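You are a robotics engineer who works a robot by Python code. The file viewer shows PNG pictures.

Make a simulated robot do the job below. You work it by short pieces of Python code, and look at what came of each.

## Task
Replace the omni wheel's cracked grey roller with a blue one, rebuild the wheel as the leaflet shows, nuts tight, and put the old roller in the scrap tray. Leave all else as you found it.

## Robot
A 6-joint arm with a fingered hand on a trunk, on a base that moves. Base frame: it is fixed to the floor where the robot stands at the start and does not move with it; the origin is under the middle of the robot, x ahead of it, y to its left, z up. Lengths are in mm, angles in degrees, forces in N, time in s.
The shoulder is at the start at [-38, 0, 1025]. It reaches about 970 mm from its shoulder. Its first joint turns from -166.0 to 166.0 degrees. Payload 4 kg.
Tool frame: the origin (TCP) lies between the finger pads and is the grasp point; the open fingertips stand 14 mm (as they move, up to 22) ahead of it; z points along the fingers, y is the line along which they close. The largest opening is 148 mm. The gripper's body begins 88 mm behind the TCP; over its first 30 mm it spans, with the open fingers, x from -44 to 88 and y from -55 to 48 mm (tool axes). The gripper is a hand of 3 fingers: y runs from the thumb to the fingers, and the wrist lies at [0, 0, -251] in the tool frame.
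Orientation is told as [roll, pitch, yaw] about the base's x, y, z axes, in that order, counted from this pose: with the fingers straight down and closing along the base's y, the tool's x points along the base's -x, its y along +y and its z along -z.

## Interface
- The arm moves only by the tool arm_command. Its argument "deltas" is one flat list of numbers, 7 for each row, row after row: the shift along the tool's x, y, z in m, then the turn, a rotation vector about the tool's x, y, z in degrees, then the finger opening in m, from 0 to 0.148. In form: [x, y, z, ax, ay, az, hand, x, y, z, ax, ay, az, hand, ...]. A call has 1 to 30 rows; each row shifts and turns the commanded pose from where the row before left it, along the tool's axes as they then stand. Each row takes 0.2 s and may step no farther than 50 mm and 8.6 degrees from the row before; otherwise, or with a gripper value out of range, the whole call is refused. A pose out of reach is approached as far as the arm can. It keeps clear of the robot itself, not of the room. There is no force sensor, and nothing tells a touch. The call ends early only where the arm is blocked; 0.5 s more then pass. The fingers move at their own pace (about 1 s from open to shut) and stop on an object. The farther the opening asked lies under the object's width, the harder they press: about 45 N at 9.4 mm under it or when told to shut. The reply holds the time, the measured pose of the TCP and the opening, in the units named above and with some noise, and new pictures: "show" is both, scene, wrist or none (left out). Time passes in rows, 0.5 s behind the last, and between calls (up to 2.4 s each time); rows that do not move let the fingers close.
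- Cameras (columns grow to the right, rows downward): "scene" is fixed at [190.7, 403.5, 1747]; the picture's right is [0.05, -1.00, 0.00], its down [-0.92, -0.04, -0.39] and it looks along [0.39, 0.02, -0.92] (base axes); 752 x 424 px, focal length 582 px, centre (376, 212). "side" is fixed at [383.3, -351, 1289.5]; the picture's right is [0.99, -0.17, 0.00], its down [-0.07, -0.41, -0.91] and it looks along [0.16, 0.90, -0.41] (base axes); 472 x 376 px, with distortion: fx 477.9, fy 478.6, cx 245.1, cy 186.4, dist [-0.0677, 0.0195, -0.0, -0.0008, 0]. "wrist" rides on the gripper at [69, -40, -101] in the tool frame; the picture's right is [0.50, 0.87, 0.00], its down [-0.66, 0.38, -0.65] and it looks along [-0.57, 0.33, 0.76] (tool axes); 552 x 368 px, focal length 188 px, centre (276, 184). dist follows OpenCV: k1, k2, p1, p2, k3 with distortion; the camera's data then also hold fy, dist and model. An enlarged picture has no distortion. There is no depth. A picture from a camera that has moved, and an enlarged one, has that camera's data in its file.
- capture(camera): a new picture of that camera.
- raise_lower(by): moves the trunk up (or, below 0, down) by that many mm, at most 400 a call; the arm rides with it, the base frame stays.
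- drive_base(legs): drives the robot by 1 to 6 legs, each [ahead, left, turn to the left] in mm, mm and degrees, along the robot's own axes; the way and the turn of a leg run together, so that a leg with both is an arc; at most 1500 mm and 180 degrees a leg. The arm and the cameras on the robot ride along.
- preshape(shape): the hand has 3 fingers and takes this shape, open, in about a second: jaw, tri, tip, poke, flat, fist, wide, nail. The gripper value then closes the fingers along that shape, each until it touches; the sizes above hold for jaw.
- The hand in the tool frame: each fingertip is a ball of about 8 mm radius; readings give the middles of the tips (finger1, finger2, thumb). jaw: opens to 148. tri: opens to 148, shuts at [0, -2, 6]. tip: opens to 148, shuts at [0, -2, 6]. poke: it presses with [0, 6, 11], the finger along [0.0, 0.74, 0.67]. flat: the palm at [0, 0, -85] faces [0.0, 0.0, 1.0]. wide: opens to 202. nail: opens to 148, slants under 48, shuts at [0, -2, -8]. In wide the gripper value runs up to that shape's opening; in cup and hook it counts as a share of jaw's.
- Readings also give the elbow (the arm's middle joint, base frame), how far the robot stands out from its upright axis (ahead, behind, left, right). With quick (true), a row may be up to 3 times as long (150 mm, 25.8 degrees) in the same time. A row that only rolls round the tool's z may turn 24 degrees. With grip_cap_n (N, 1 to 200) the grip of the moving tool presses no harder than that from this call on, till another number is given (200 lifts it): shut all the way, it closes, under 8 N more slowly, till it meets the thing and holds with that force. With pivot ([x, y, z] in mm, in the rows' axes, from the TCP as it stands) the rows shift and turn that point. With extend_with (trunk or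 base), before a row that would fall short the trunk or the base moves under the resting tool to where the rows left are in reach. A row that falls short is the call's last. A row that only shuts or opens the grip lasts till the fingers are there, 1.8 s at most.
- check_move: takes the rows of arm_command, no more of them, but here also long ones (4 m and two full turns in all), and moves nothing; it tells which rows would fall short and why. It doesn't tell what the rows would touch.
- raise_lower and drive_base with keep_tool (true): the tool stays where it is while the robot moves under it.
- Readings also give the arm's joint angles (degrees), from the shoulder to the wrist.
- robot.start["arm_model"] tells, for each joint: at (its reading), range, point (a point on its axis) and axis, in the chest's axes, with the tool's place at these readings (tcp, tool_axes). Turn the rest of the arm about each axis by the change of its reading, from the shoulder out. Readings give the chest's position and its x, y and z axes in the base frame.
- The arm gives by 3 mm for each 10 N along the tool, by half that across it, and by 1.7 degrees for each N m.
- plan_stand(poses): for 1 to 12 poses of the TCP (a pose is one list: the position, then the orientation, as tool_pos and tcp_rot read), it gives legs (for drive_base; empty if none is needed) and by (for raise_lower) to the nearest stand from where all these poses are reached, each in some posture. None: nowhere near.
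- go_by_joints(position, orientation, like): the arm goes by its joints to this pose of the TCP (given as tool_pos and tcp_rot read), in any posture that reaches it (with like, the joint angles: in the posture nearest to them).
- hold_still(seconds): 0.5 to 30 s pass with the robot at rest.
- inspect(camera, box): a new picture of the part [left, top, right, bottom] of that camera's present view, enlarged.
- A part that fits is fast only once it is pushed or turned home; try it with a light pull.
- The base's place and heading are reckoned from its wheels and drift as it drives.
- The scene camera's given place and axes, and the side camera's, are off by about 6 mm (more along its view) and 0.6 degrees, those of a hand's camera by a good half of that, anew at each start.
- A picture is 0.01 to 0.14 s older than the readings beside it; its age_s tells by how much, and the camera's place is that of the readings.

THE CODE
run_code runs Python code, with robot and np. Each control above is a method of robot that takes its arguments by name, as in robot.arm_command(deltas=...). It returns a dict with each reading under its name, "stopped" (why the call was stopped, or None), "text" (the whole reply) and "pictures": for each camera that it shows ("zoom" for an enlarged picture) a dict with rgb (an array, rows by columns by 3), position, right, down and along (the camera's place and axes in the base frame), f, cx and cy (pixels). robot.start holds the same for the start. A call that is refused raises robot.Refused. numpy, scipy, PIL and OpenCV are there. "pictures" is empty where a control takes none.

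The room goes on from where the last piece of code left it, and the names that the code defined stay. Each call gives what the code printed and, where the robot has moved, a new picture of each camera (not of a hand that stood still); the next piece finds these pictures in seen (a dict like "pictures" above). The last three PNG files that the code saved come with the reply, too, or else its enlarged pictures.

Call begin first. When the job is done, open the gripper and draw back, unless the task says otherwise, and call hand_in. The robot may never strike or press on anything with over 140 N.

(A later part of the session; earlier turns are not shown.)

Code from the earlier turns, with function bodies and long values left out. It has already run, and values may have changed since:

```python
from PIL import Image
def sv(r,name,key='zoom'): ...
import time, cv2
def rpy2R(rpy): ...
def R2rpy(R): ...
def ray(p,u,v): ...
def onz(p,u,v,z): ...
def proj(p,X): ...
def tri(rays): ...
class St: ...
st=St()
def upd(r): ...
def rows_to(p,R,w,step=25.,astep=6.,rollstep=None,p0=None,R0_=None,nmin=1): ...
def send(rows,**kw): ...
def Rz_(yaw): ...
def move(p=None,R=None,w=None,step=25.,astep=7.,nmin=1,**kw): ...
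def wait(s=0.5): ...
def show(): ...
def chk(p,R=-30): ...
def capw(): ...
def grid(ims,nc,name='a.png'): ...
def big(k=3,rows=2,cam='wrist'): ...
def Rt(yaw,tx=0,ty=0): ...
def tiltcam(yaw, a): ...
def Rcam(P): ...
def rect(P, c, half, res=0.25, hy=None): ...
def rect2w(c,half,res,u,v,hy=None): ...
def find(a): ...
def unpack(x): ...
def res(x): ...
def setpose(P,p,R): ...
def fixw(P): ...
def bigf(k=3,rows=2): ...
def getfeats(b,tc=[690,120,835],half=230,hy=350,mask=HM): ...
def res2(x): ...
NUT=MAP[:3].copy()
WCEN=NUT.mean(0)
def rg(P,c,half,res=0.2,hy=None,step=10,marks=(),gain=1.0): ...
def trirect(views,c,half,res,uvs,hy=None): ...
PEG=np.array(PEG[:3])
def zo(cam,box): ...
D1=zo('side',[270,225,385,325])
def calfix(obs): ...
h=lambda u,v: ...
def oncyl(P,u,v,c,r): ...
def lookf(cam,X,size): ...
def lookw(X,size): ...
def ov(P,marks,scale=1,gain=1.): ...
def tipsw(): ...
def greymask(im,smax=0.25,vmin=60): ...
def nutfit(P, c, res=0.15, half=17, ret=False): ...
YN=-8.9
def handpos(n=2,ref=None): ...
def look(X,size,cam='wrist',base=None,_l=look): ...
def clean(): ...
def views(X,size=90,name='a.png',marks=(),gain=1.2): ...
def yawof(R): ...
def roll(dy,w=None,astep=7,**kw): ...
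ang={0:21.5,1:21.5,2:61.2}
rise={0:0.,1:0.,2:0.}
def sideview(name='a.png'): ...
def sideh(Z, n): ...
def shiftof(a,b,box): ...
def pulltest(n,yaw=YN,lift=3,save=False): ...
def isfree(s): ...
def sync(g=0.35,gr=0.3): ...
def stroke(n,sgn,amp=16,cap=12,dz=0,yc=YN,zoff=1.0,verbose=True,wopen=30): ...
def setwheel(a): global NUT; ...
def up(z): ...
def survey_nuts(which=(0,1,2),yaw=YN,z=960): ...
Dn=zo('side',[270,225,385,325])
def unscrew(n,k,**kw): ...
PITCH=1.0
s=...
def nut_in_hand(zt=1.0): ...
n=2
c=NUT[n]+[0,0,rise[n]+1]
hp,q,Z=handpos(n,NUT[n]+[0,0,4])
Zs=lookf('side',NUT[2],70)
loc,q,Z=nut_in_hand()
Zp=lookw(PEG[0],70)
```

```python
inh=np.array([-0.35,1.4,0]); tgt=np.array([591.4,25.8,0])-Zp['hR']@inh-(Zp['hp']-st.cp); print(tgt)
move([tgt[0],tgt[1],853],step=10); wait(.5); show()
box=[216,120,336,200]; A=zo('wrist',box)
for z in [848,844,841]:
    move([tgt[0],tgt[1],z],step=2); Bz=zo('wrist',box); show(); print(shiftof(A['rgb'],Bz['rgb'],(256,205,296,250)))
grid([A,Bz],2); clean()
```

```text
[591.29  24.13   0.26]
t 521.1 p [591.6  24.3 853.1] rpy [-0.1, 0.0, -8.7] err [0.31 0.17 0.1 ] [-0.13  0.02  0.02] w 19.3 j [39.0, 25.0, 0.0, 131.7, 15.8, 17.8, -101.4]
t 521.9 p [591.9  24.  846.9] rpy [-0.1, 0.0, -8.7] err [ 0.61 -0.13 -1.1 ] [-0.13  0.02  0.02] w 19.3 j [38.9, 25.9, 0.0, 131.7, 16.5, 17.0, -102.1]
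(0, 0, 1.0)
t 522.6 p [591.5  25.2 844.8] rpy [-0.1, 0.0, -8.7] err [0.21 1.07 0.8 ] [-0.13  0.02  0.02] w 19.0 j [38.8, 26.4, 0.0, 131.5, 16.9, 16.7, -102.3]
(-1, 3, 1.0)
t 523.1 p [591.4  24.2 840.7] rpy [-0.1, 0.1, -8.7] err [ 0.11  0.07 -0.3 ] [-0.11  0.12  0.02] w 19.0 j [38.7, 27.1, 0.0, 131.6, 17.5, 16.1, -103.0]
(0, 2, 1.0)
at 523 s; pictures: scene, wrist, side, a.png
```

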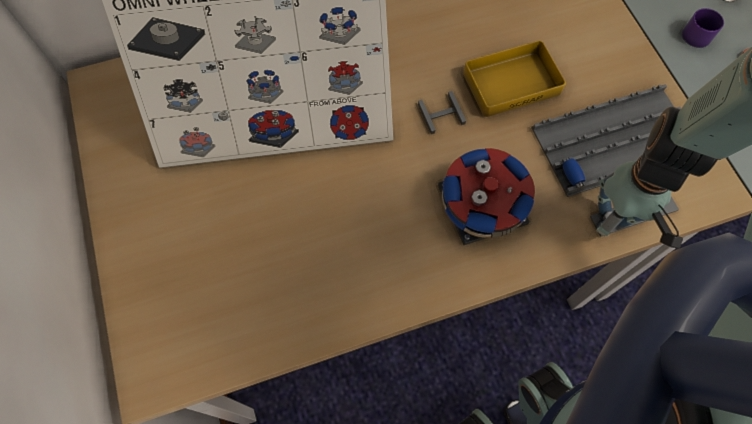

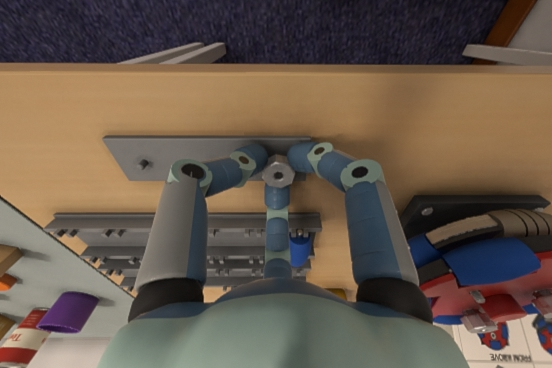

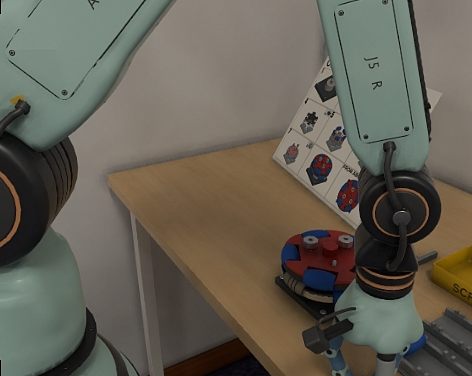

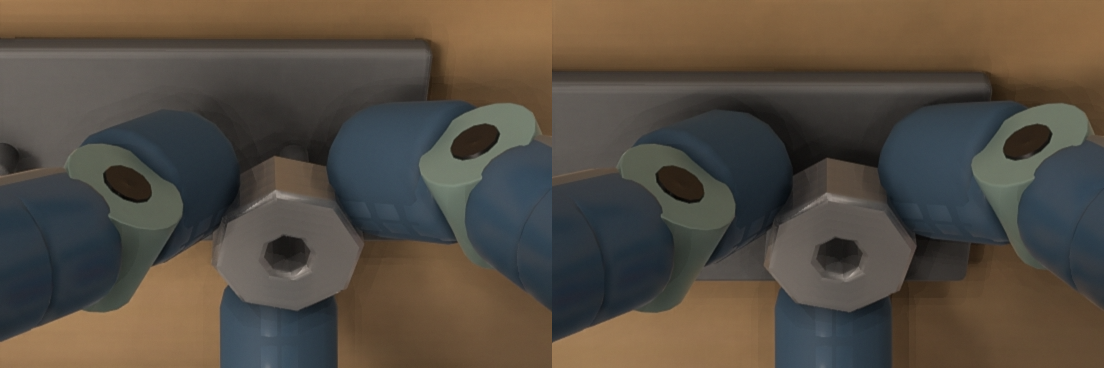

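```python
move(w=32); wait(.5); move(st.cp+[0,0,25],step=8); wait(.5); sync()
ref=np.array([PEG[0][0],PEG[0][1],840.5]); Z=lookw(ref,70); q=nutfit(Z,ref,ret=True); print(q['c'],q['r'],q['q']); grid([Z,q['im']],2,'b.png')
up(950); Z,out=survey_nuts((0,1))
n=0; ang[0]=out[0]['a']; a0={0:out[0]['a'],1:out[1]['a']}
move([NUT[n][0],NUT[n][1],935],YN-16,w=30); wait(1.5); sync(); move([NUT[n][0],NUT[n][1],915],step=8)
def unscrew(n,k,**kw):
    for i in range(k):
        rise[n]=min((ang[n]-a0[n])/360*PITCH,4); d=stroke(n,+1,dz=0.1,**kw)
        if d is None: raise RuntimeError('lost')
unscrew(0,3,amp=16)
_=views(NUT[n])
```

```text
[589.39  25.67 840.5 ] 13.183465515271347 0.29464285714285715
0 [-0.35 -0.18  0.  ] r 10.91 a 23.0 q 0.94
1 [-0.16  0.28  0.  ] r 11.07 a 22.4 q 0.96
t538 ang 52.8 d 29.8 lag 0.1 w 18.5 18.5 rad [17.2 16.8 15.7] e [-0.11  0.31 -0.86] off [-0.3   0.51] r 11.04 q 0.88
t543 ang 83.2 d 30.4 lag -0.2 w 19.3 18.8 rad [16.5 15.6 15.6] e [-0.36 -0.14 -1.47] off [-0.03  0.66] r 10.99 q 0.96
t548 ang 112.1 d 29.0 lag -0.1 w 20.8 21.8 rad [18.3 16.2 15.9] e [-0.46 -0.46 -0.56] off [-0.47  0.25] r 10.99 q 0.93
at 548 s; pictures: scene, wrist, side, b.png, a.png
```

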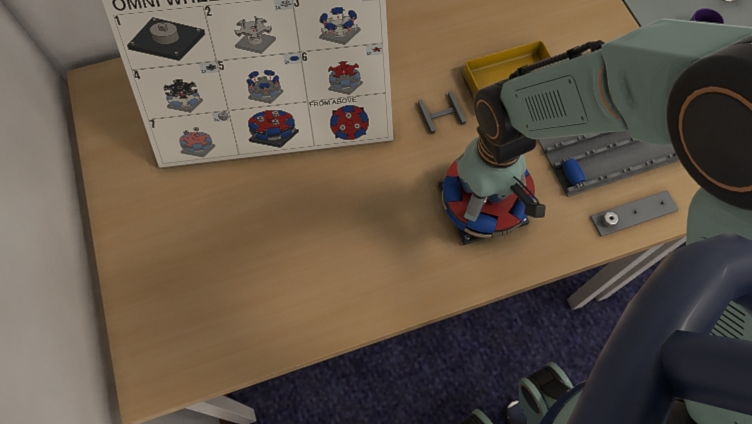

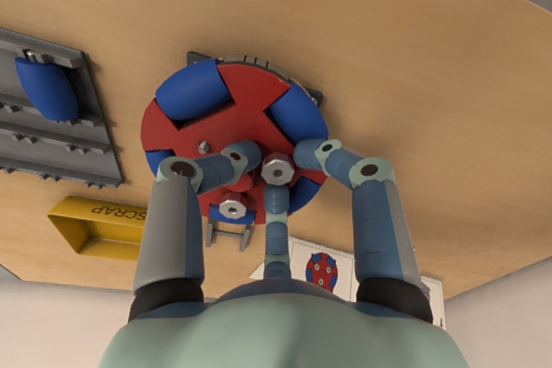

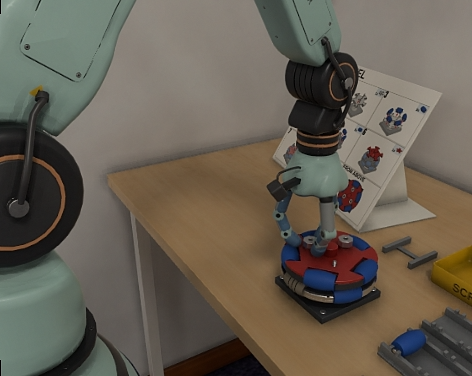

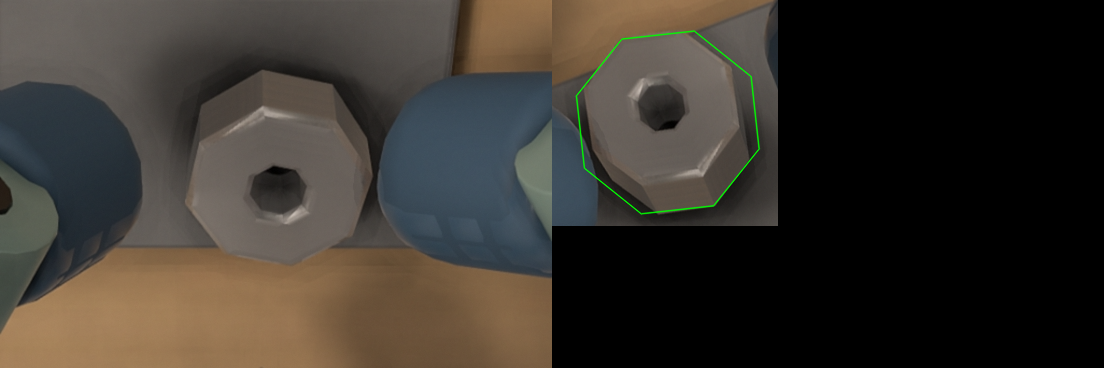

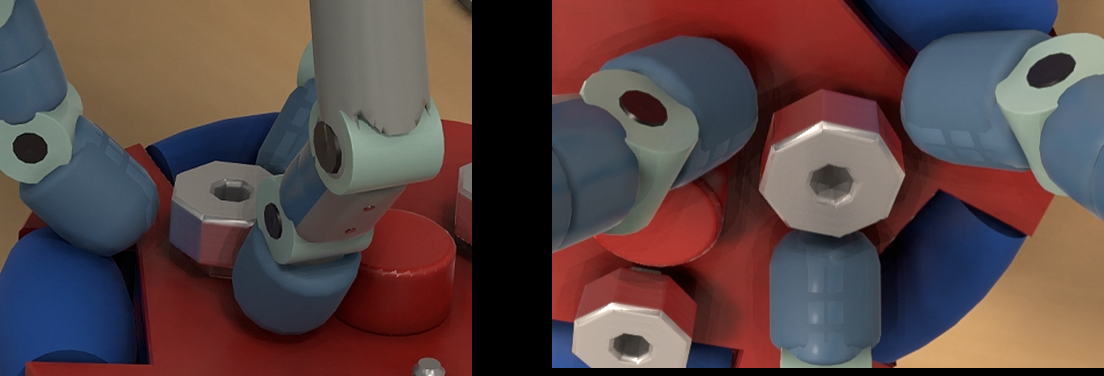

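```python
t0=time.time(); unscrew(0,20,amp=18); print(time.time()-t0)
```

```text
t552 ang 145.6 d 33.4 lag 0.0 w 18.5 19.4 rad [17.2 17.3 16.1] e [-0.23 -0.29 -0.77] off [-0.36  0.24] r 11.04 q 0.89
t558 ang 182.5 d 36.9 lag -0.1 w 19.7 19.8 rad [17.4 16.7 16.8] e [-0.28 -0.41 -0.82] off [-0.4   0.58] r 11.07 q 0.94
t563 ang 214.7 d 32.2 lag 0.2 w 21.1 20.0 rad [17.2 15.7 16.6] e [-0.26 -0.36 -1.04] off [-0.18  0.15] r 11.10 q 0.96
t568 ang 249.4 d 34.7 lag 0.3 w 18.9 19.1 rad [17.5 16.4 15.9] e [ 0.37 -0.16 -0.11] off [-0.44  0.23] r 11.04 q 0.94
t573 ang 282.8 d 33.4 lag 0.3 w 19.2 18.2 rad [17.9 17.8 15.3] e [ 0.79 -0.74 -0.93] off [-0.14 -0.09] r 11.05 q 0.89
t578 ang 319.5 d 36.7 lag 0.2 w 19.0 19.0 rad [16.4 16.3 16.7] e [-0.03  0.66  0.05] off [0.1 0.3] r 11.12 q 0.90
t582 ang 355.3 d 35.8 lag 0.1 w 19.1 18.2 rad [16.7 16.2 17.2] e [-0.61 -0.89 -0.65] off [-0.98 -0.53] r 11.05 q 0.99
t588 ang 387.4 d 32.1 lag 0.1 w 18.2 19.2 rad [17.8 15.7 16.8] e [-0.28 -0.41 -1.25] off [-0.75 -0.24] r 11.02 q 0.95
t593 ang 421.3 d 34.0 lag 0.2 w 17.9 17.7 rad [16.9 16.9 17.4] e [ 0.12  0.84 -0.67] off [-0.32  0.46] r 11.06 q 0.91
t598 ang 456.2 d 34.8 lag 0.1 w 17.8 17.7 rad [16.  17.2 16.9] e [-0.28  0.09 -1.27] off [-0.03 -0.31] r 11.05 q 0.88
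t603 ang 491.4 d 35.2 lag 0.3 w 20.0 19.0 rad [17.2 15.7 17. ] e [-0.31 -0.56 -1.31] off [-0.02 -0.17] r 11.09 q 0.97
t608 ang 524.7 d 33.3 lag 0.1 w 19.1 18.2 rad [15.9 17.2 17.3] e [ 0.14 -0.26 -0.96] off [-0.02  0.03] r 11.01 q 0.98
t614 ang 560.1 d 35.4 lag -0.2 w 19.2 19.5 rad [16.6 16.2 16.5] e [-0.41 -1.26  0.32] off [-0.46 -0.75] r 11.02 q 0.90
t619 ang 594.2 d 34.1 lag 0.2 w 19.3 18.4 rad [17.  16.3 16.8] e [-0.53 -0.01 -0.13] off [-0.37 -0.88] r 11.03 q 0.88
t623 ang 631.6 d 37.4 lag 0.2 w 18.6 17.3 rad [16.6 15.5 17.6] e [-0.16  0.29 -0.18] off [-0.59 -0.76] r 11.00 q 0.97
t628 ang 667.8 d 36.1 lag 0.1 w 19.0 17.9 rad [16.5 17.2 17.2] e [-0.53  0.46 -1.48] off [-0.08 -0.95] r 11.06 q 0.97
t633 ang 700.0 d 32.3 lag 0.0 w 17.4 16.6 rad [16.6 17.4 16.8] e [ 0.32  1.66 -0.13] off [-0.35  0.9 ] r 11.00 q 0.93
t638 ang 734.5 d 34.5 lag 0.2 w 18.6 19.2 rad [17.5 16.8 17.2] e [ 0.22 -0.01 -0.92] off [-0.4  -0.11] r 11.00 q 0.89
t643 ang 771.1 d 36.6 lag 0.1 w 19.1 19.1 rad [16.8 15.9 17.4] e [-0.48  1.54 -1.22] off [-0.75 -0.72] r 10.99 q 0.89
t648 ang 806.3 d 35.2 lag 0.1 w 19.4 19.8 rad [17.3 15.9 17.4] e [0.59 0.64 0.01] off [-0.24 -0.43] r 11.00 q 0.95
285.06116914749146
at 648 s; pictures: scene, wrist, side, 1042_zoom.png, 1048_zoom.png, 1054_zoom.png
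```

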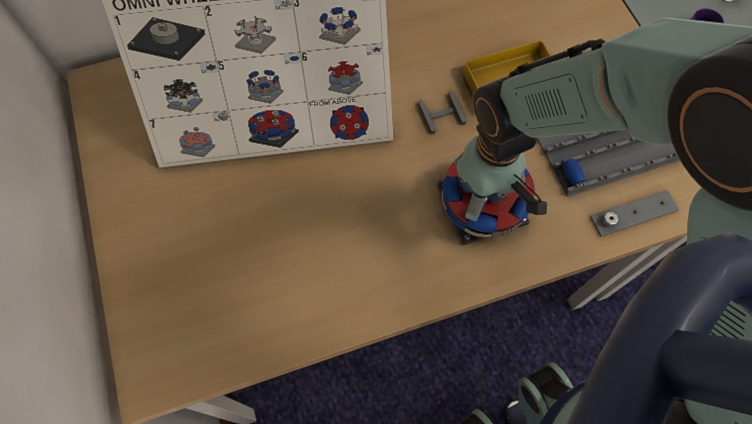

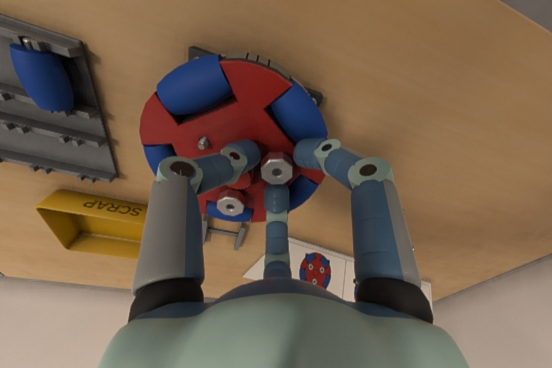

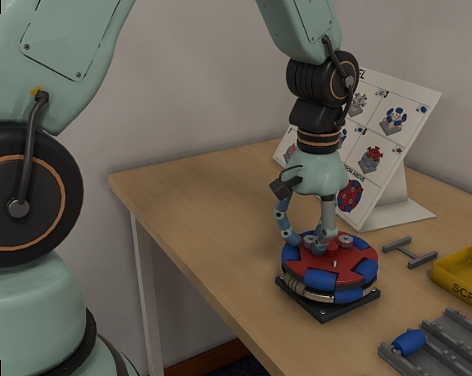

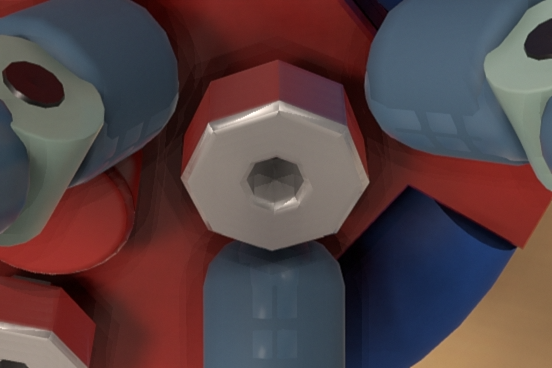

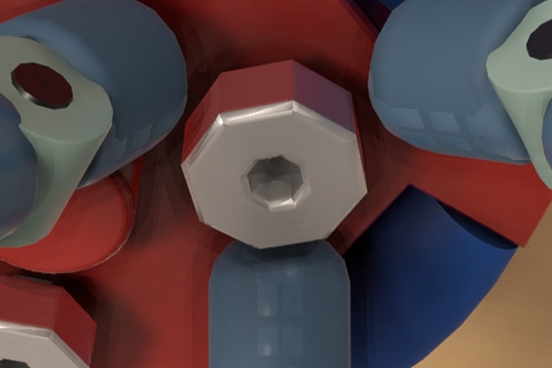

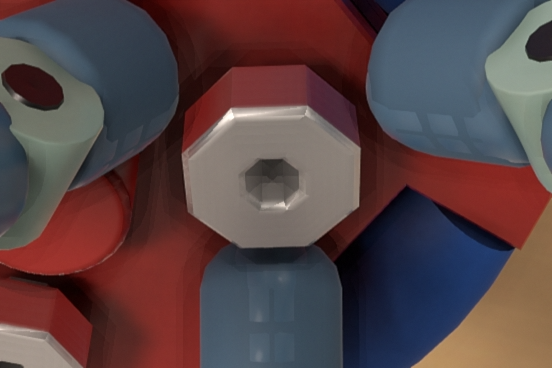

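```python
while ang[0]-a0[0]<1460: unscrew(0,1,amp=18,verbose=False)
print(ang[0]); s=pulltest(0,save=True); print(isfree(s))
Image.fromarray(np.zeros((8,8,3),np.uint8)).save('z.png')
```

```text
1500.2596793789462
pull: nut shift (1, 1, 1.0) background (6, -3, 0.97) e [-0.44  0.69 -0.05]
True
at 759 s; pictures: scene, wrist, side, b.png, z.png
```

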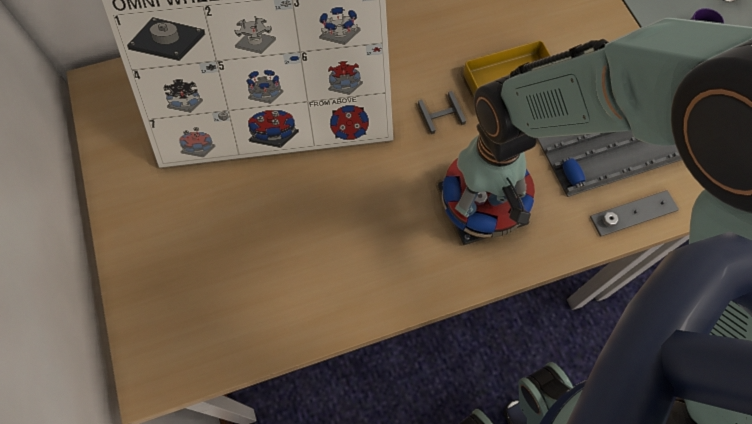

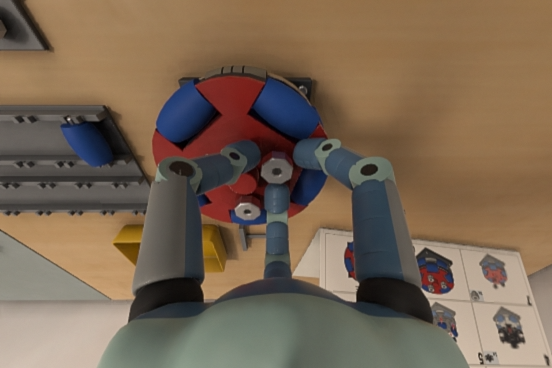

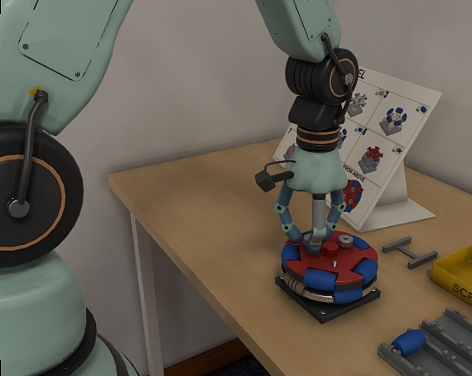

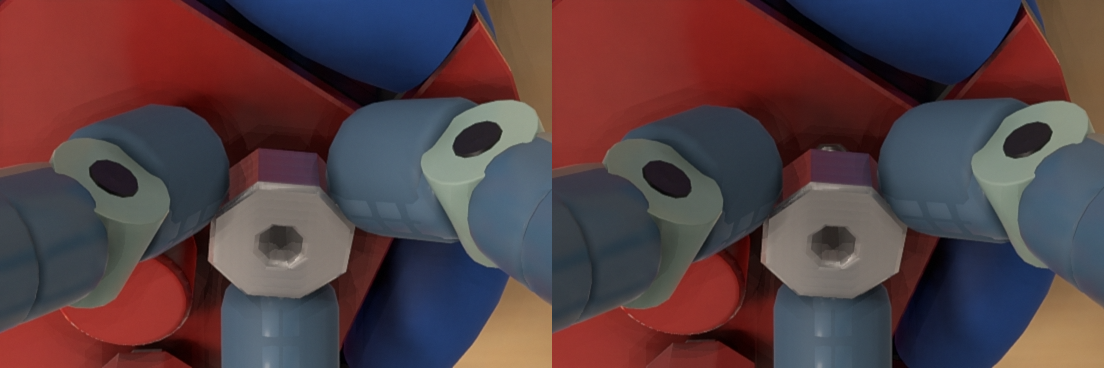

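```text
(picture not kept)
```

```python
def take_nut(n,k):
    rise[n]=4.0; c=NUT[n]+[0,0,rise[n]+1]
    move(c,YN,w=30); sync(.3); move(c); move(w=0,grip_cap_n=10); wait(.5); show(); print(st.tips.ravel())
    move(st.cp+[0,0,4],step=2); A=lookf('side',WCEN+[0,0,-20],190); move(st.cp+[0,0,8],step=2); move(st.cp+[0,0,30]); loc,q,Z=nut_in_hand(0.3)
    move([PEG[k][0],PEG[k][1],950]); move([PEG[k][0],PEG[k][1],872]); wait(.5); sync(); show()
    Zp=lookw(PEG[k],70); grid([q['im'],rg(Zp,PEG[k],12,0.06,step=2,marks=[PEG[k]],gain=1.6),Zp,A],2,'b.png'); return loc,Zp
loc,Zp=take_nut(0,1)
```

```text
t 761.4 p [592.2 257.6 910.2] rpy [0.1, -0.1, -8.7] err [0.56 0.49 0.15] [ 0.06 -0.08  0.14] w 22.3 j [5.1, 19.3, 0.0, 122.2, 1.4, 30.7, -53.7]
[ 14.8   8.1   4.9 -14.1   8.1   5.1   0.4 -16.5   5.7]
nut in hand [-0.33  0.47  0.3 ] r 10.89 q 0.44
t 768.5 p [608.8 -21.3 870.7] rpy [0.0, -0.1, -8.8] err [-0.38  0.73 -0.85] [-0.03 -0.05  0.03] w 20.5 j [45.9, 24.7, 0.0, 127.5, 14.6, 23.0, -106.6]
at 769 s; pictures: scene, wrist, side, b.png
```

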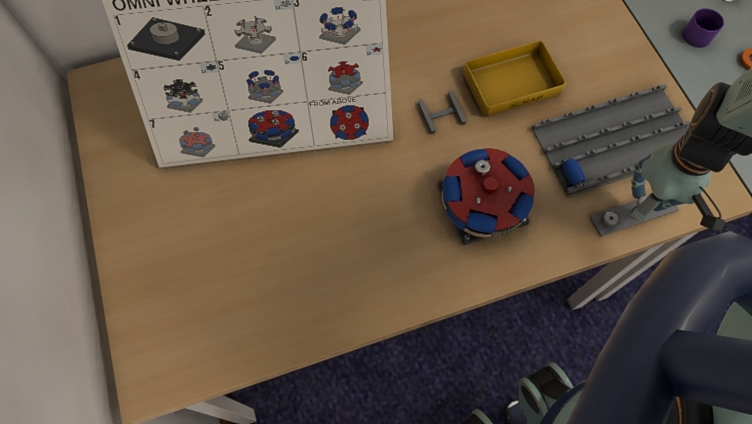

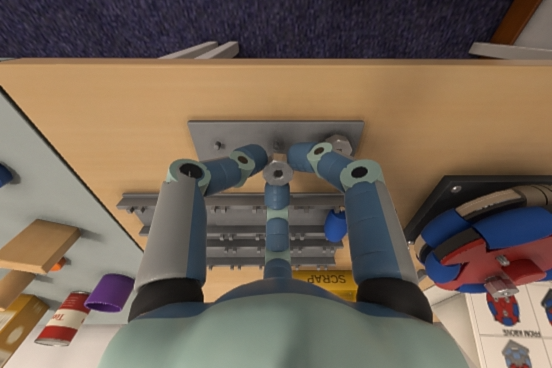

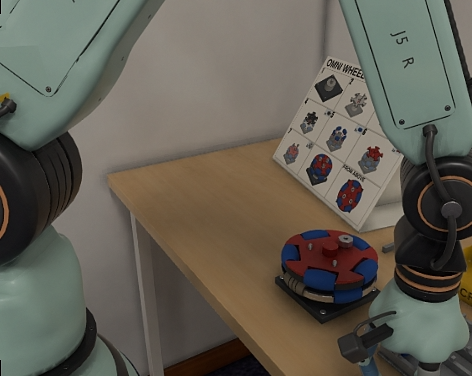

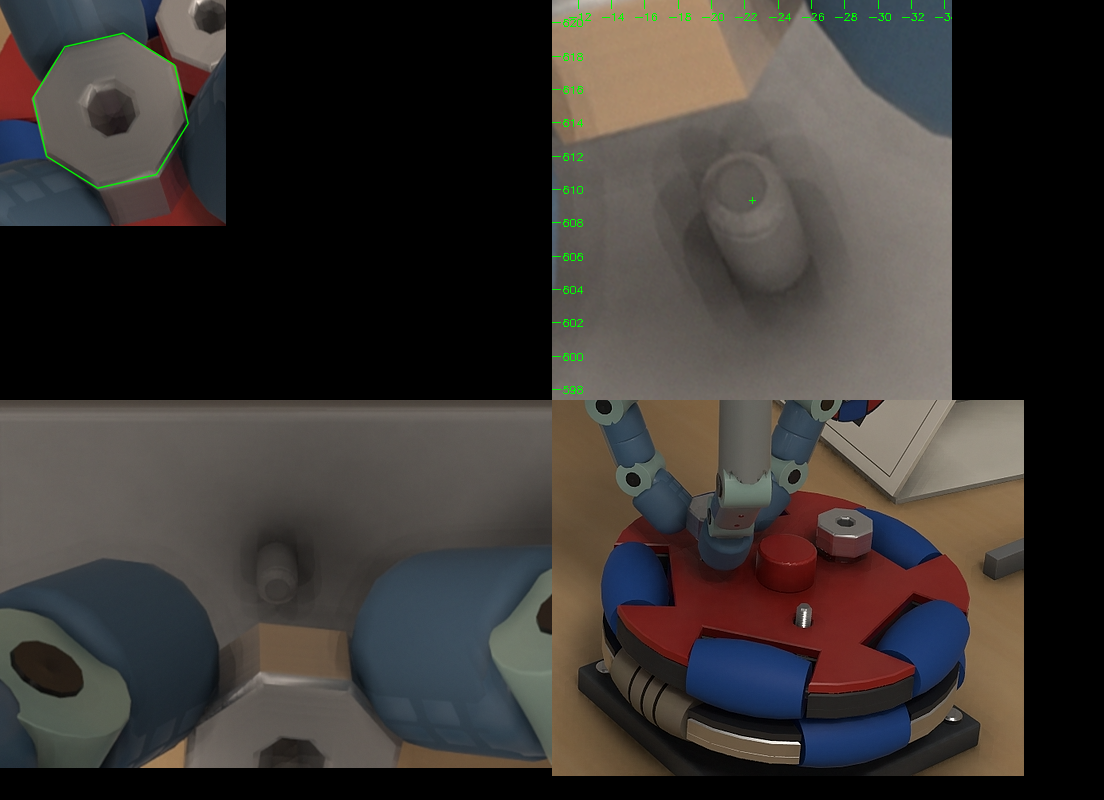

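```python
def put_nut(pegxy,loc,Zp):
    tgt=np.array([*pegxy,0])-Zp['hR']@[loc[0],loc[1],0]-(Zp['hp']-st.cp)
    move([tgt[0],tgt[1],853],step=10); wait(.5); box=[216,120,336,200]; A=zo('wrist',box)
    for z in [848,844,841.3]:
        move([tgt[0],tgt[1],z],step=2); Bz=zo('wrist',box); s=shiftof(A['rgb'],Bz['rgb'],(256,205,296,250)); print(z,st.p-st.cp,s)
        if abs(s[1])>6 or st.p[2]-st.cp[2]>2.2: raise RuntimeError('nut blocked')
    move(w=30); wait(.5); move(st.cp+[0,0,25],step=8); wait(.5); sync()
    return lookw([tgt[0],tgt[1],840],100)
Z=put_nut((609.75,-21.9),loc,Zp); grid([Z],1,'b.png')
up(950); Z,out=survey_nuts((1,))
n=1; ang[1]=a0[1]=out[1]['a']; setwheel(out[1]['a']-21.6)
move([NUT[n][0],NUT[n][1],935],YN-16,w=28); wait(1.5); sync(); move([NUT[n][0],NUT[n][1],915],step=8)
unscrew(1,3,amp=16,zoff=2,wopen=28)
_=views(NUT[n]); grid([Z],1,'c.png')
```

```text
848 [-1.58 -0.68 -0.9 ] (-1, 2, 1.0)
844 [-1.08 -0.48 -0.5 ] (-1, 2, 1.0)
841.3 [-2.18  0.42 -0.4 ] (-1, 4, 1.0)
1 [-0.11  1.39  0.  ] r 11.05 a 23.3 q 0.97
t787 ang 53.4 d 30.1 lag 0.1 w 17.5 17.9 rad [17.3 16.2 17.2] e [-0.44  0.05 -0.89] off [0.35 0.12] r 11.01 q 0.91
t792 ang 83.4 d 30.0 lag 0.3 w 18.4 17.6 rad [13.8 13.2 13.9] e [-0.22  1.35 -1.16] off [0.03 0.9 ] r 11.08 q 0.99
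t796 ang 112.5 d 29.2 lag 0.1 w 20.1 19.3 rad [18.2 17.8 15.6] e [ 0.53  0.38 -0.67] off [0.06 1.19] r 11.07 q 0.92
at 797 s; pictures: scene, wrist, side, b.png, a.png, c.png
```

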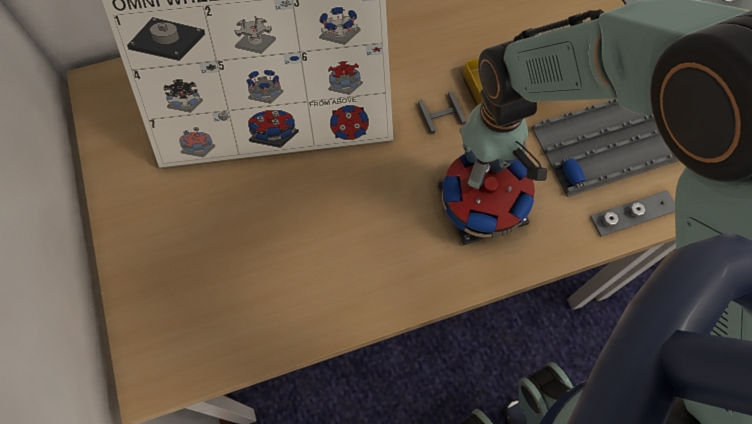

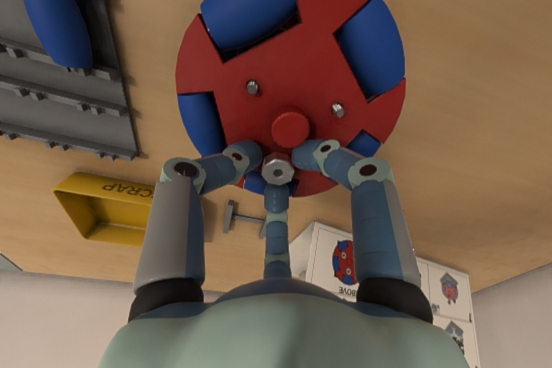

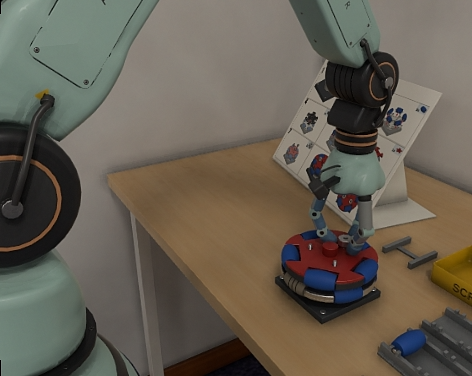

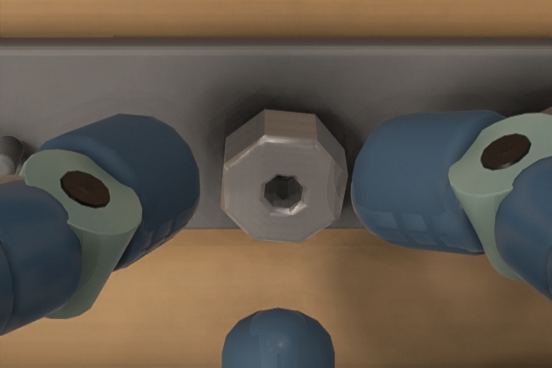

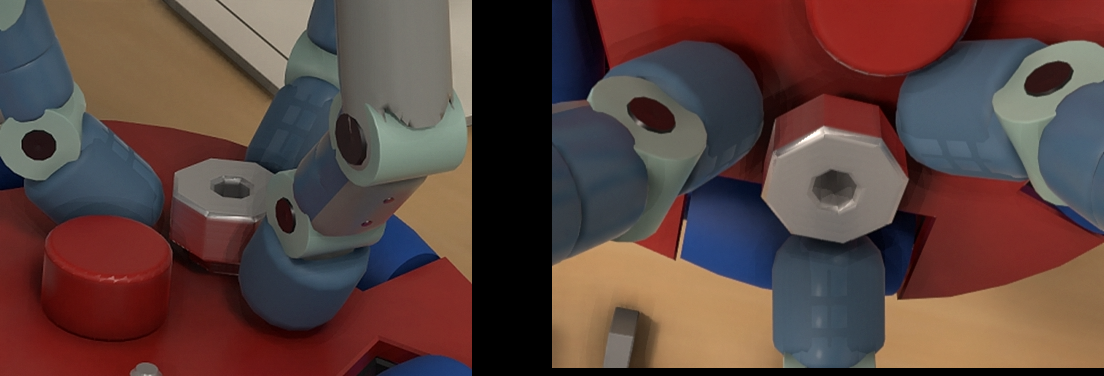

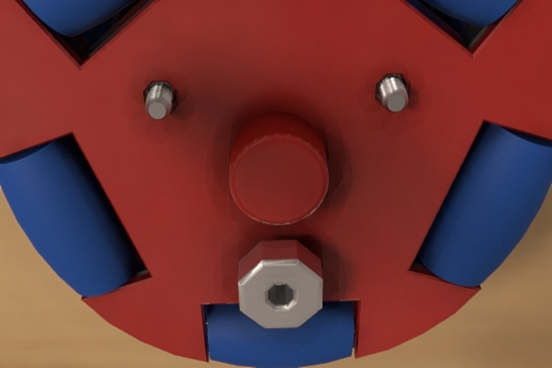

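```python
def blank(): 
    for nm in ('z1.png',): Image.fromarray(np.zeros((8,8,3),np.uint8)).save(nm)
unscrew(1,20,amp=17,zoff=1.2,wopen=29); blank()
```

```text
t802 ang 145.0 d 32.5 lag 0.2 w 21.2 21.3 rad [16.8 16.3 15.9] e [ 1.53  0.3  -1.11] off [-0.29  1.39] r 11.07 q 0.93
t808 ang 175.3 d 30.3 lag 0.2 w 18.9 18.8 rad [17.6 16.2 16.3] e [-0.49 -1.5  -0.6 ] off [-0.28  0.36] r 11.02 q 0.99
t813 ang 205.9 d 30.6 lag -0.1 w 18.2 18.5 rad [16.8 17.  16.8] e [ 0.13  0.38 -1.41] off [-0.42  0.87] r 10.98 q 0.92
t819 ang 239.7 d 33.8 lag -0.1 w 19.7 19.6 rad [18.2 16.5 15.9] e [-0.69  0.73 -1.18] off [-0.47  0.43] r 10.99 q 0.93
t824 ang 270.6 d 30.8 lag 0.0 w 19.8 19.9 rad [17.8 17.2 16.3] e [ 0.68 -0.52 -0.92] off [0.4  0.54] r 11.07 q 0.95
t829 ang 300.9 d 30.4 lag 0.2 w 20.3 19.9 rad [18.1 17.4 16.9] e [ 0.53 -0.22 -0.86] off [0.6  0.63] r 11.07 q 0.93
t835 ang 335.4 d 34.5 lag 0.2 w 21.5 20.6 rad [17.1 17.6 15.8] e [ 0.13 -0.4  -0.2 ] off [0.12 0.71] r 11.04 q 0.92
t841 ang 367.3 d 32.0 lag 0.3 w 18.7 18.6 rad [17.5 15.5 17.4] e [ 0.38 -0.5  -1.62] off [0.11 0.32] r 11.04 q 0.94
t847 ang 398.5 d 31.2 lag -0.1 w 19.5 19.3 rad [17.9 17.  16.2] e [-1.04 -1.17  0.51] off [-0.19  0.27] r 11.03 q 0.97
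t852 ang 429.5 d 31.0 lag -0.1 w 19.9 20.6 rad [17.2 16.6 16.7] e [-0.24  0.   -0.8 ] off [0.23 0.53] r 11.06 q 0.92
t857 ang 461.4 d 31.9 lag -0.0 w 18.1 19.0 rad [16.5 17.1 16.9] e [-0.74  0.78 -0.09] off [0.37 0.31] r 11.02 q 0.93
t863 ang 493.1 d 31.8 lag 0.0 w 19.3 20.5 rad [16.8 17.6 17.2] e [-0.92  0.93 -1.16] off [0.35 0.5 ] r 11.00 q 0.94
t868 ang 525.6 d 32.4 lag 0.0 w 20.6 19.5 rad [15.8 17.3 17.6] e [-0.19 -0.72 -0.77] off [0.21 0.73] r 11.07 q 0.97
t873 ang 559.8 d 34.3 lag -0.0 w 18.9 18.6 rad [17.3 16.9 16.5] e [ 0.08  0.85 -0.67] off [-0.18  1.07] r 11.06 q 0.92
t878 ang 594.4 d 34.6 lag 0.1 w 21.0 20.9 rad [17.7 16.5 16.9] e [-0.69  0.98 -1.14] off [-0.61  0.32] r 11.03 q 0.92
t883 ang 624.2 d 29.7 lag 0.1 w 20.0 20.3 rad [16.8 16.6 17.2] e [-0.67  0.1  -1.23] off [-0.34  0.93] r 11.06 q 1.00
t888 ang 652.9 d 28.7 lag -0.1 w 20.4 20.2 rad [16.8 17.3 16.1] e [-0.24  0.23 -1.1 ] off [-0.31  1.01] r 11.03 q 0.92
t893 ang 684.6 d 31.8 lag 0.3 w 20.8 20.7 rad [16.7 17.  16.7] e [-0.32  0.03 -1.11] off [ 0.06 -0.08] r 11.04 q 0.93
t898 ang 715.1 d 30.4 lag 0.1 w 21.5 22.2 rad [16.9 16.4 17.4] e [ 0.46  1.05 -0.52] off [0.24 0.11] r 11.02 q 1.00
t904 ang 745.8 d 30.8 lag 0.1 w 18.0 18.9 rad [18.2 15.6 16.8] e [ 0.51  0.33 -0.91] off [-0.23  0.59] r 10.99 q 0.92
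at 903 s; pictures: scene, wrist, side, z1.png
```

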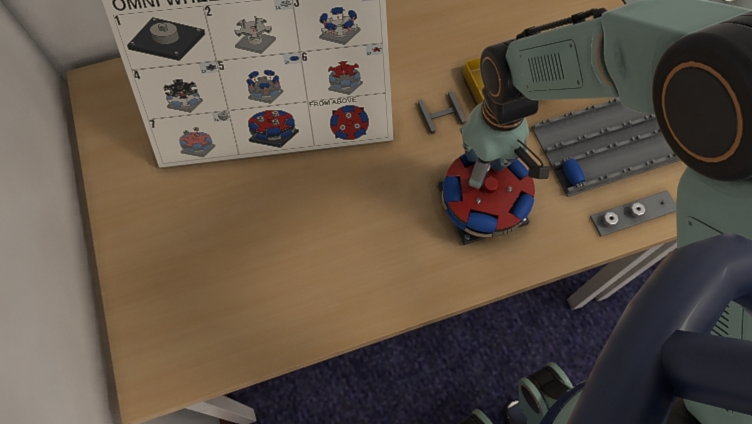

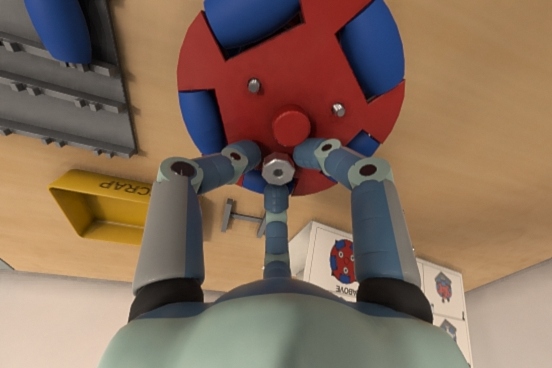

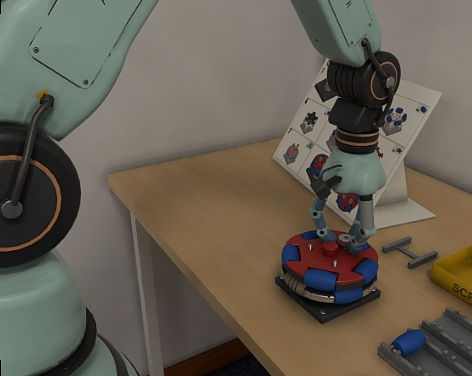

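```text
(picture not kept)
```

```python
k=0
while ang[1]-a0[1]<1460 and k<26: unscrew(1,1,amp=18,verbose=False); k+=1
print(ang[1],k); s=pulltest(1,save=True); print(isfree(s))
```

```text
1493.003413380459 22
pull: nut shift (0, -1, 1.0) background (-1, -7, 0.92) e [ 0.91  0.6  -1.11]
True
at 1027 s; pictures: scene, wrist, side, b.png
```

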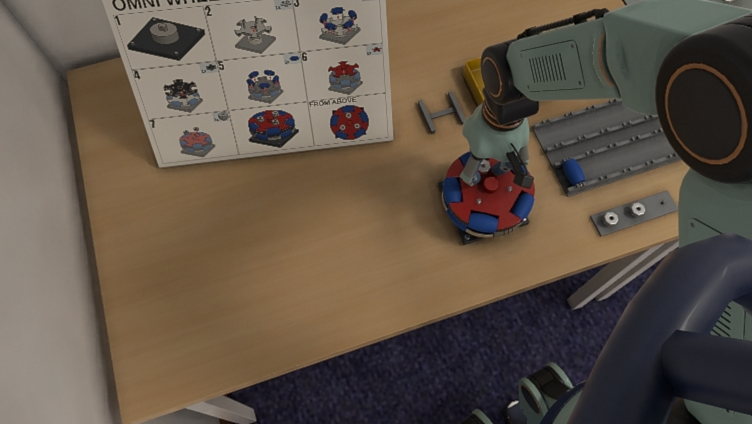

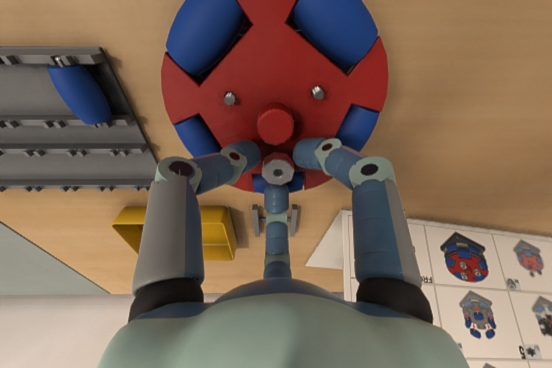

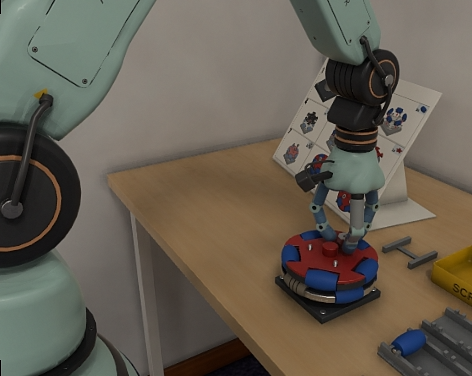

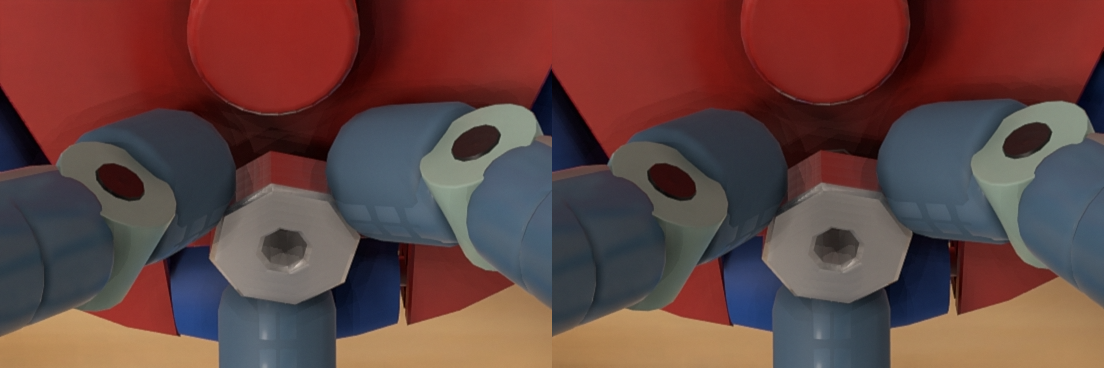

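```python
loc,Zp=take_nut(1,2)
```

```text
t 1029.3 p [646.9 250.1 908.8] rpy [0.2, 0.0, -8.7] err [ 0.51  0.4  -1.23] [ 0.14 -0.02  0.14] w 19.1 j [9.3, 24.0, 0.0, 113.2, 2.6, 35.0, -58.9]
[ 15.2   8.4   5.6 -14.8   8.7   5.    0.2 -15.7   5.3]
nut in hand [0.05 2.04 0.31] r 10.89 q 0.60
t 1037.3 p [627.3 -70.7 872.6] rpy [-0.1, -0.2, -8.7] err [-0.5   0.29  0.39] [-0.13 -0.12  0.1 ] w 19.7 j [51.8, 27.6, 0.0, 121.6, 13.8, 26.6, -111.5]
at 1037 s; pictures: scene, wrist, side, b.png
```

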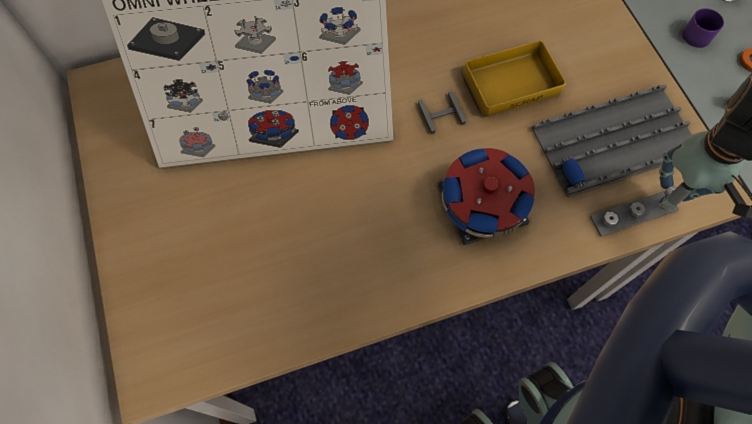

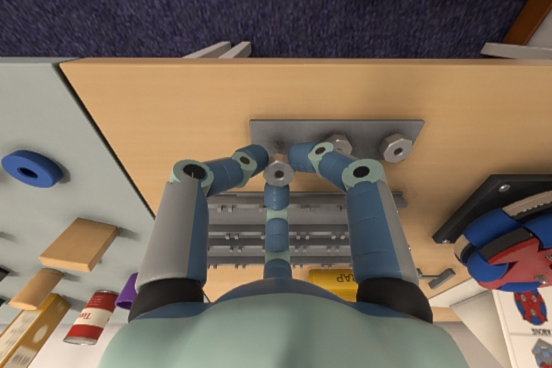

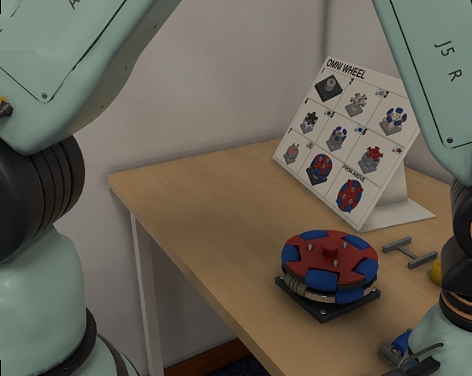

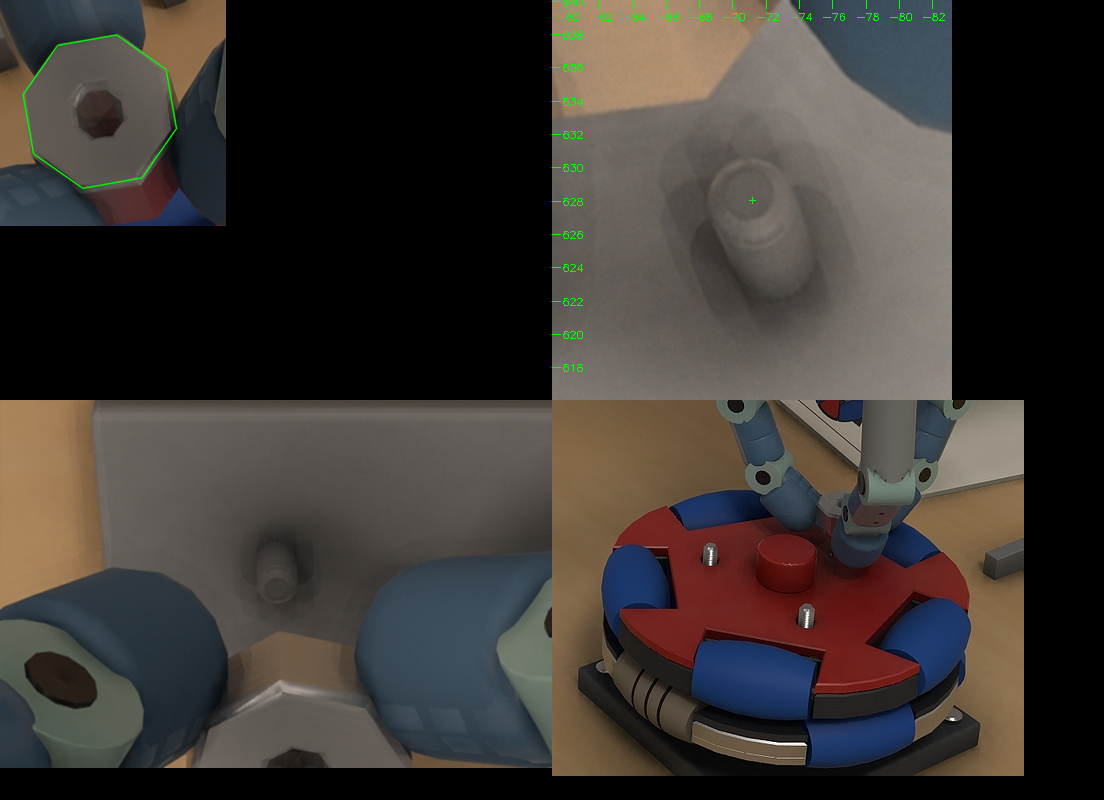

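```python
Z=put_nut((628.2,-70.9),loc,Zp)
up(950); ims=[Z]; RV=[]
for yaw in (51.1,-68.9):
    move([WCEN[0],WCEN[1],945],yaw,w=110); wait(1); sync(); Z=lookw(WCEN+[0,0,-16],185); RV.append(Z); ims.append(Z)
grid(ims,3,'b.png')
grid([rg(Z,[WCEN[0],WCEN[1],896.5],45,0.15,marks=[(*n[:2],896.5) for n in NUT]) for Z in RV],2,'a.png')
```

```text
848 [0.75 0.71 0.6 ] (0, 0, 1.0)
844 [0.85 0.21 0.4 ] (0, 0, 1.0)
841.3 [0.85 0.71 0.2 ] (0, 0, 1.0)
at 1054 s; pictures: scene, wrist, side, b.png, a.png
```

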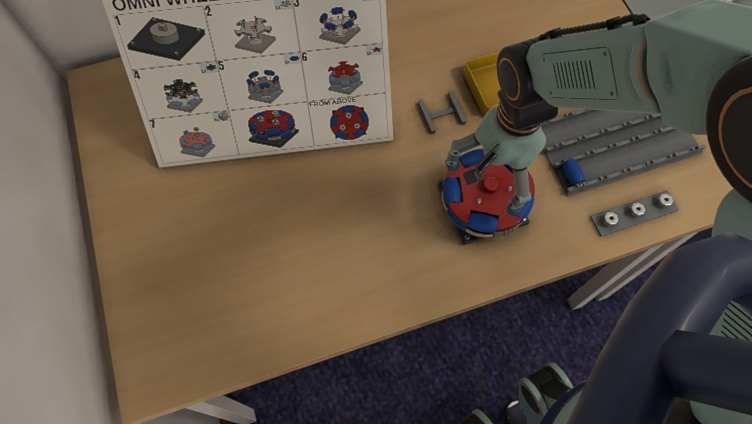

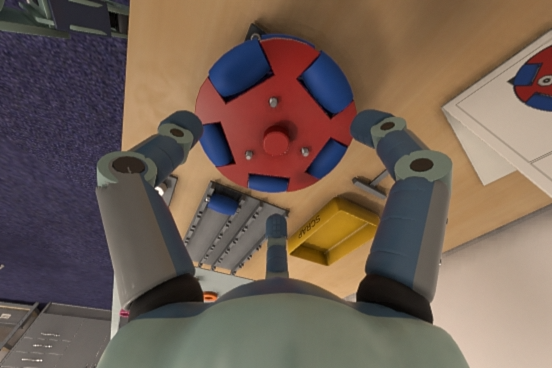

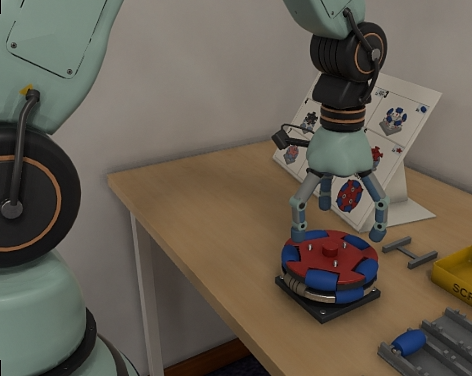

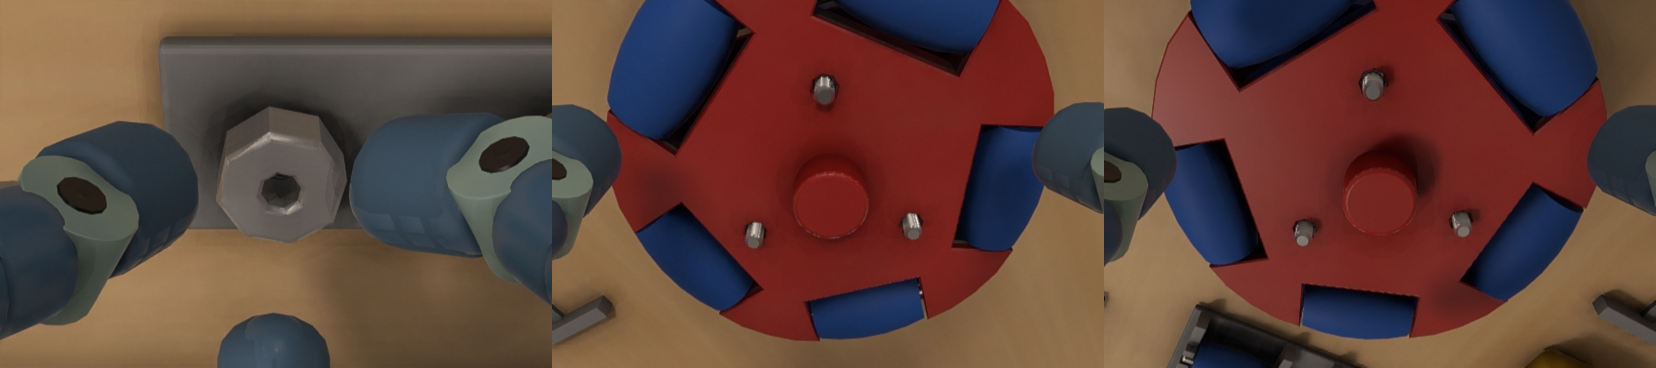

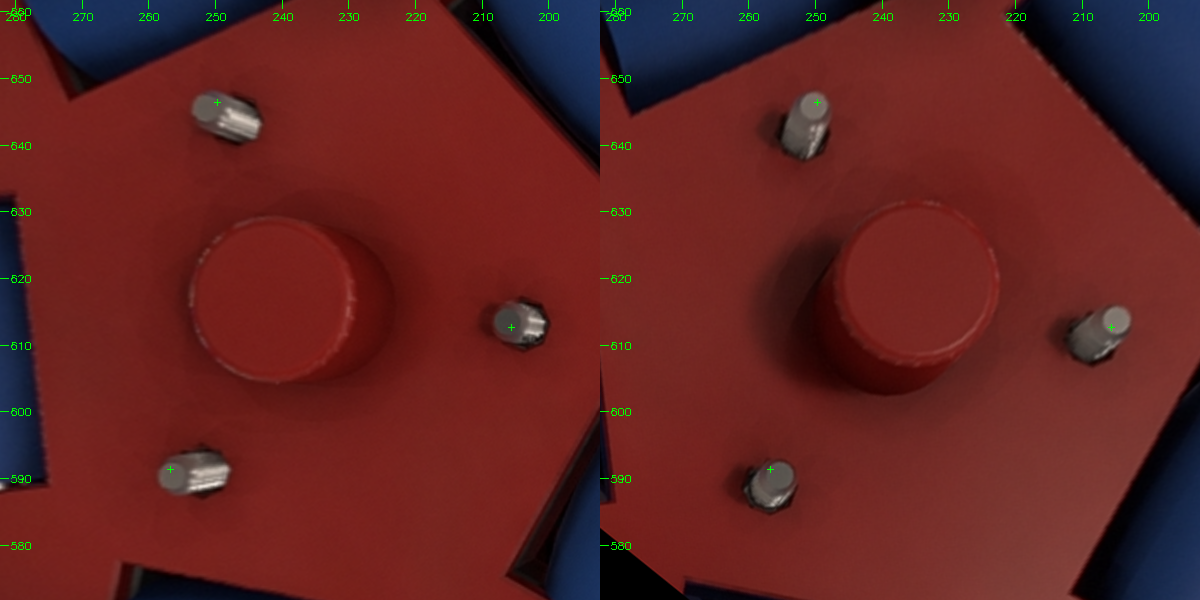

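```python
setwheel(3.4); YK=-65.5; KC=np.array([616.6,237.4])
move([*KC,935],YK,w=34); wait(1.5); sync(); move([*KC,912],step=8); sync(.3); move([*KC,904.5],step=4); wait(.5); show()
move(w=0,grip_cap_n=18); wait(.7); show(); print(st.tips.ravel())
REDBOX=[171,60,381,200]
def zw(box): Z=fixw(zo('wrist',box)); clean(); return Z
R_a=zw(REDBOX); red_pick=(st.cp.copy(),st.cR.copy())
move(st.cp+[0,0,3],step=1.5); wait(.5); show(); R_b=zw(REDBOX); A=lookf('side',WCEN+[0,0,-20],190)
grid([R_a,R_b,A],3)
```

```text
t 1058.4 p [618.  237.2 905.2] rpy [0.0, 0.2, -65.8] err [ 1.4 -0.2  0.7] [ 0.09  0.04 -0.1 ] w 33.1 j [9.0, 21.3, 0.0, 119.7, 2.7, 31.3, -1.8]
t 1060.2 p [616.8 238.9 905. ] rpy [0.0, 0.2, -65.9] err [0.2 1.5 0.5] [ 0.09  0.04 -0.2 ] w 18.9 j [9.0, 21.4, 0.0, 119.7, 2.7, 31.2, -1.8]
[ 12.1   6.7   5.1 -12.9   7.1   3.7  -0.3 -13.1   4. ]
t 1061.6 p [617.5 237.4 908.3] rpy [0.0, 0.2, -65.9] err [0.9 0.  0.8] [ 0.09  0.04 -0.2 ] w 18.9 j [9.1, 21.0, 0.0, 119.6, 2.7, 31.7, -1.8]
at 1062 s; pictures: scene, wrist, side, a.png
```

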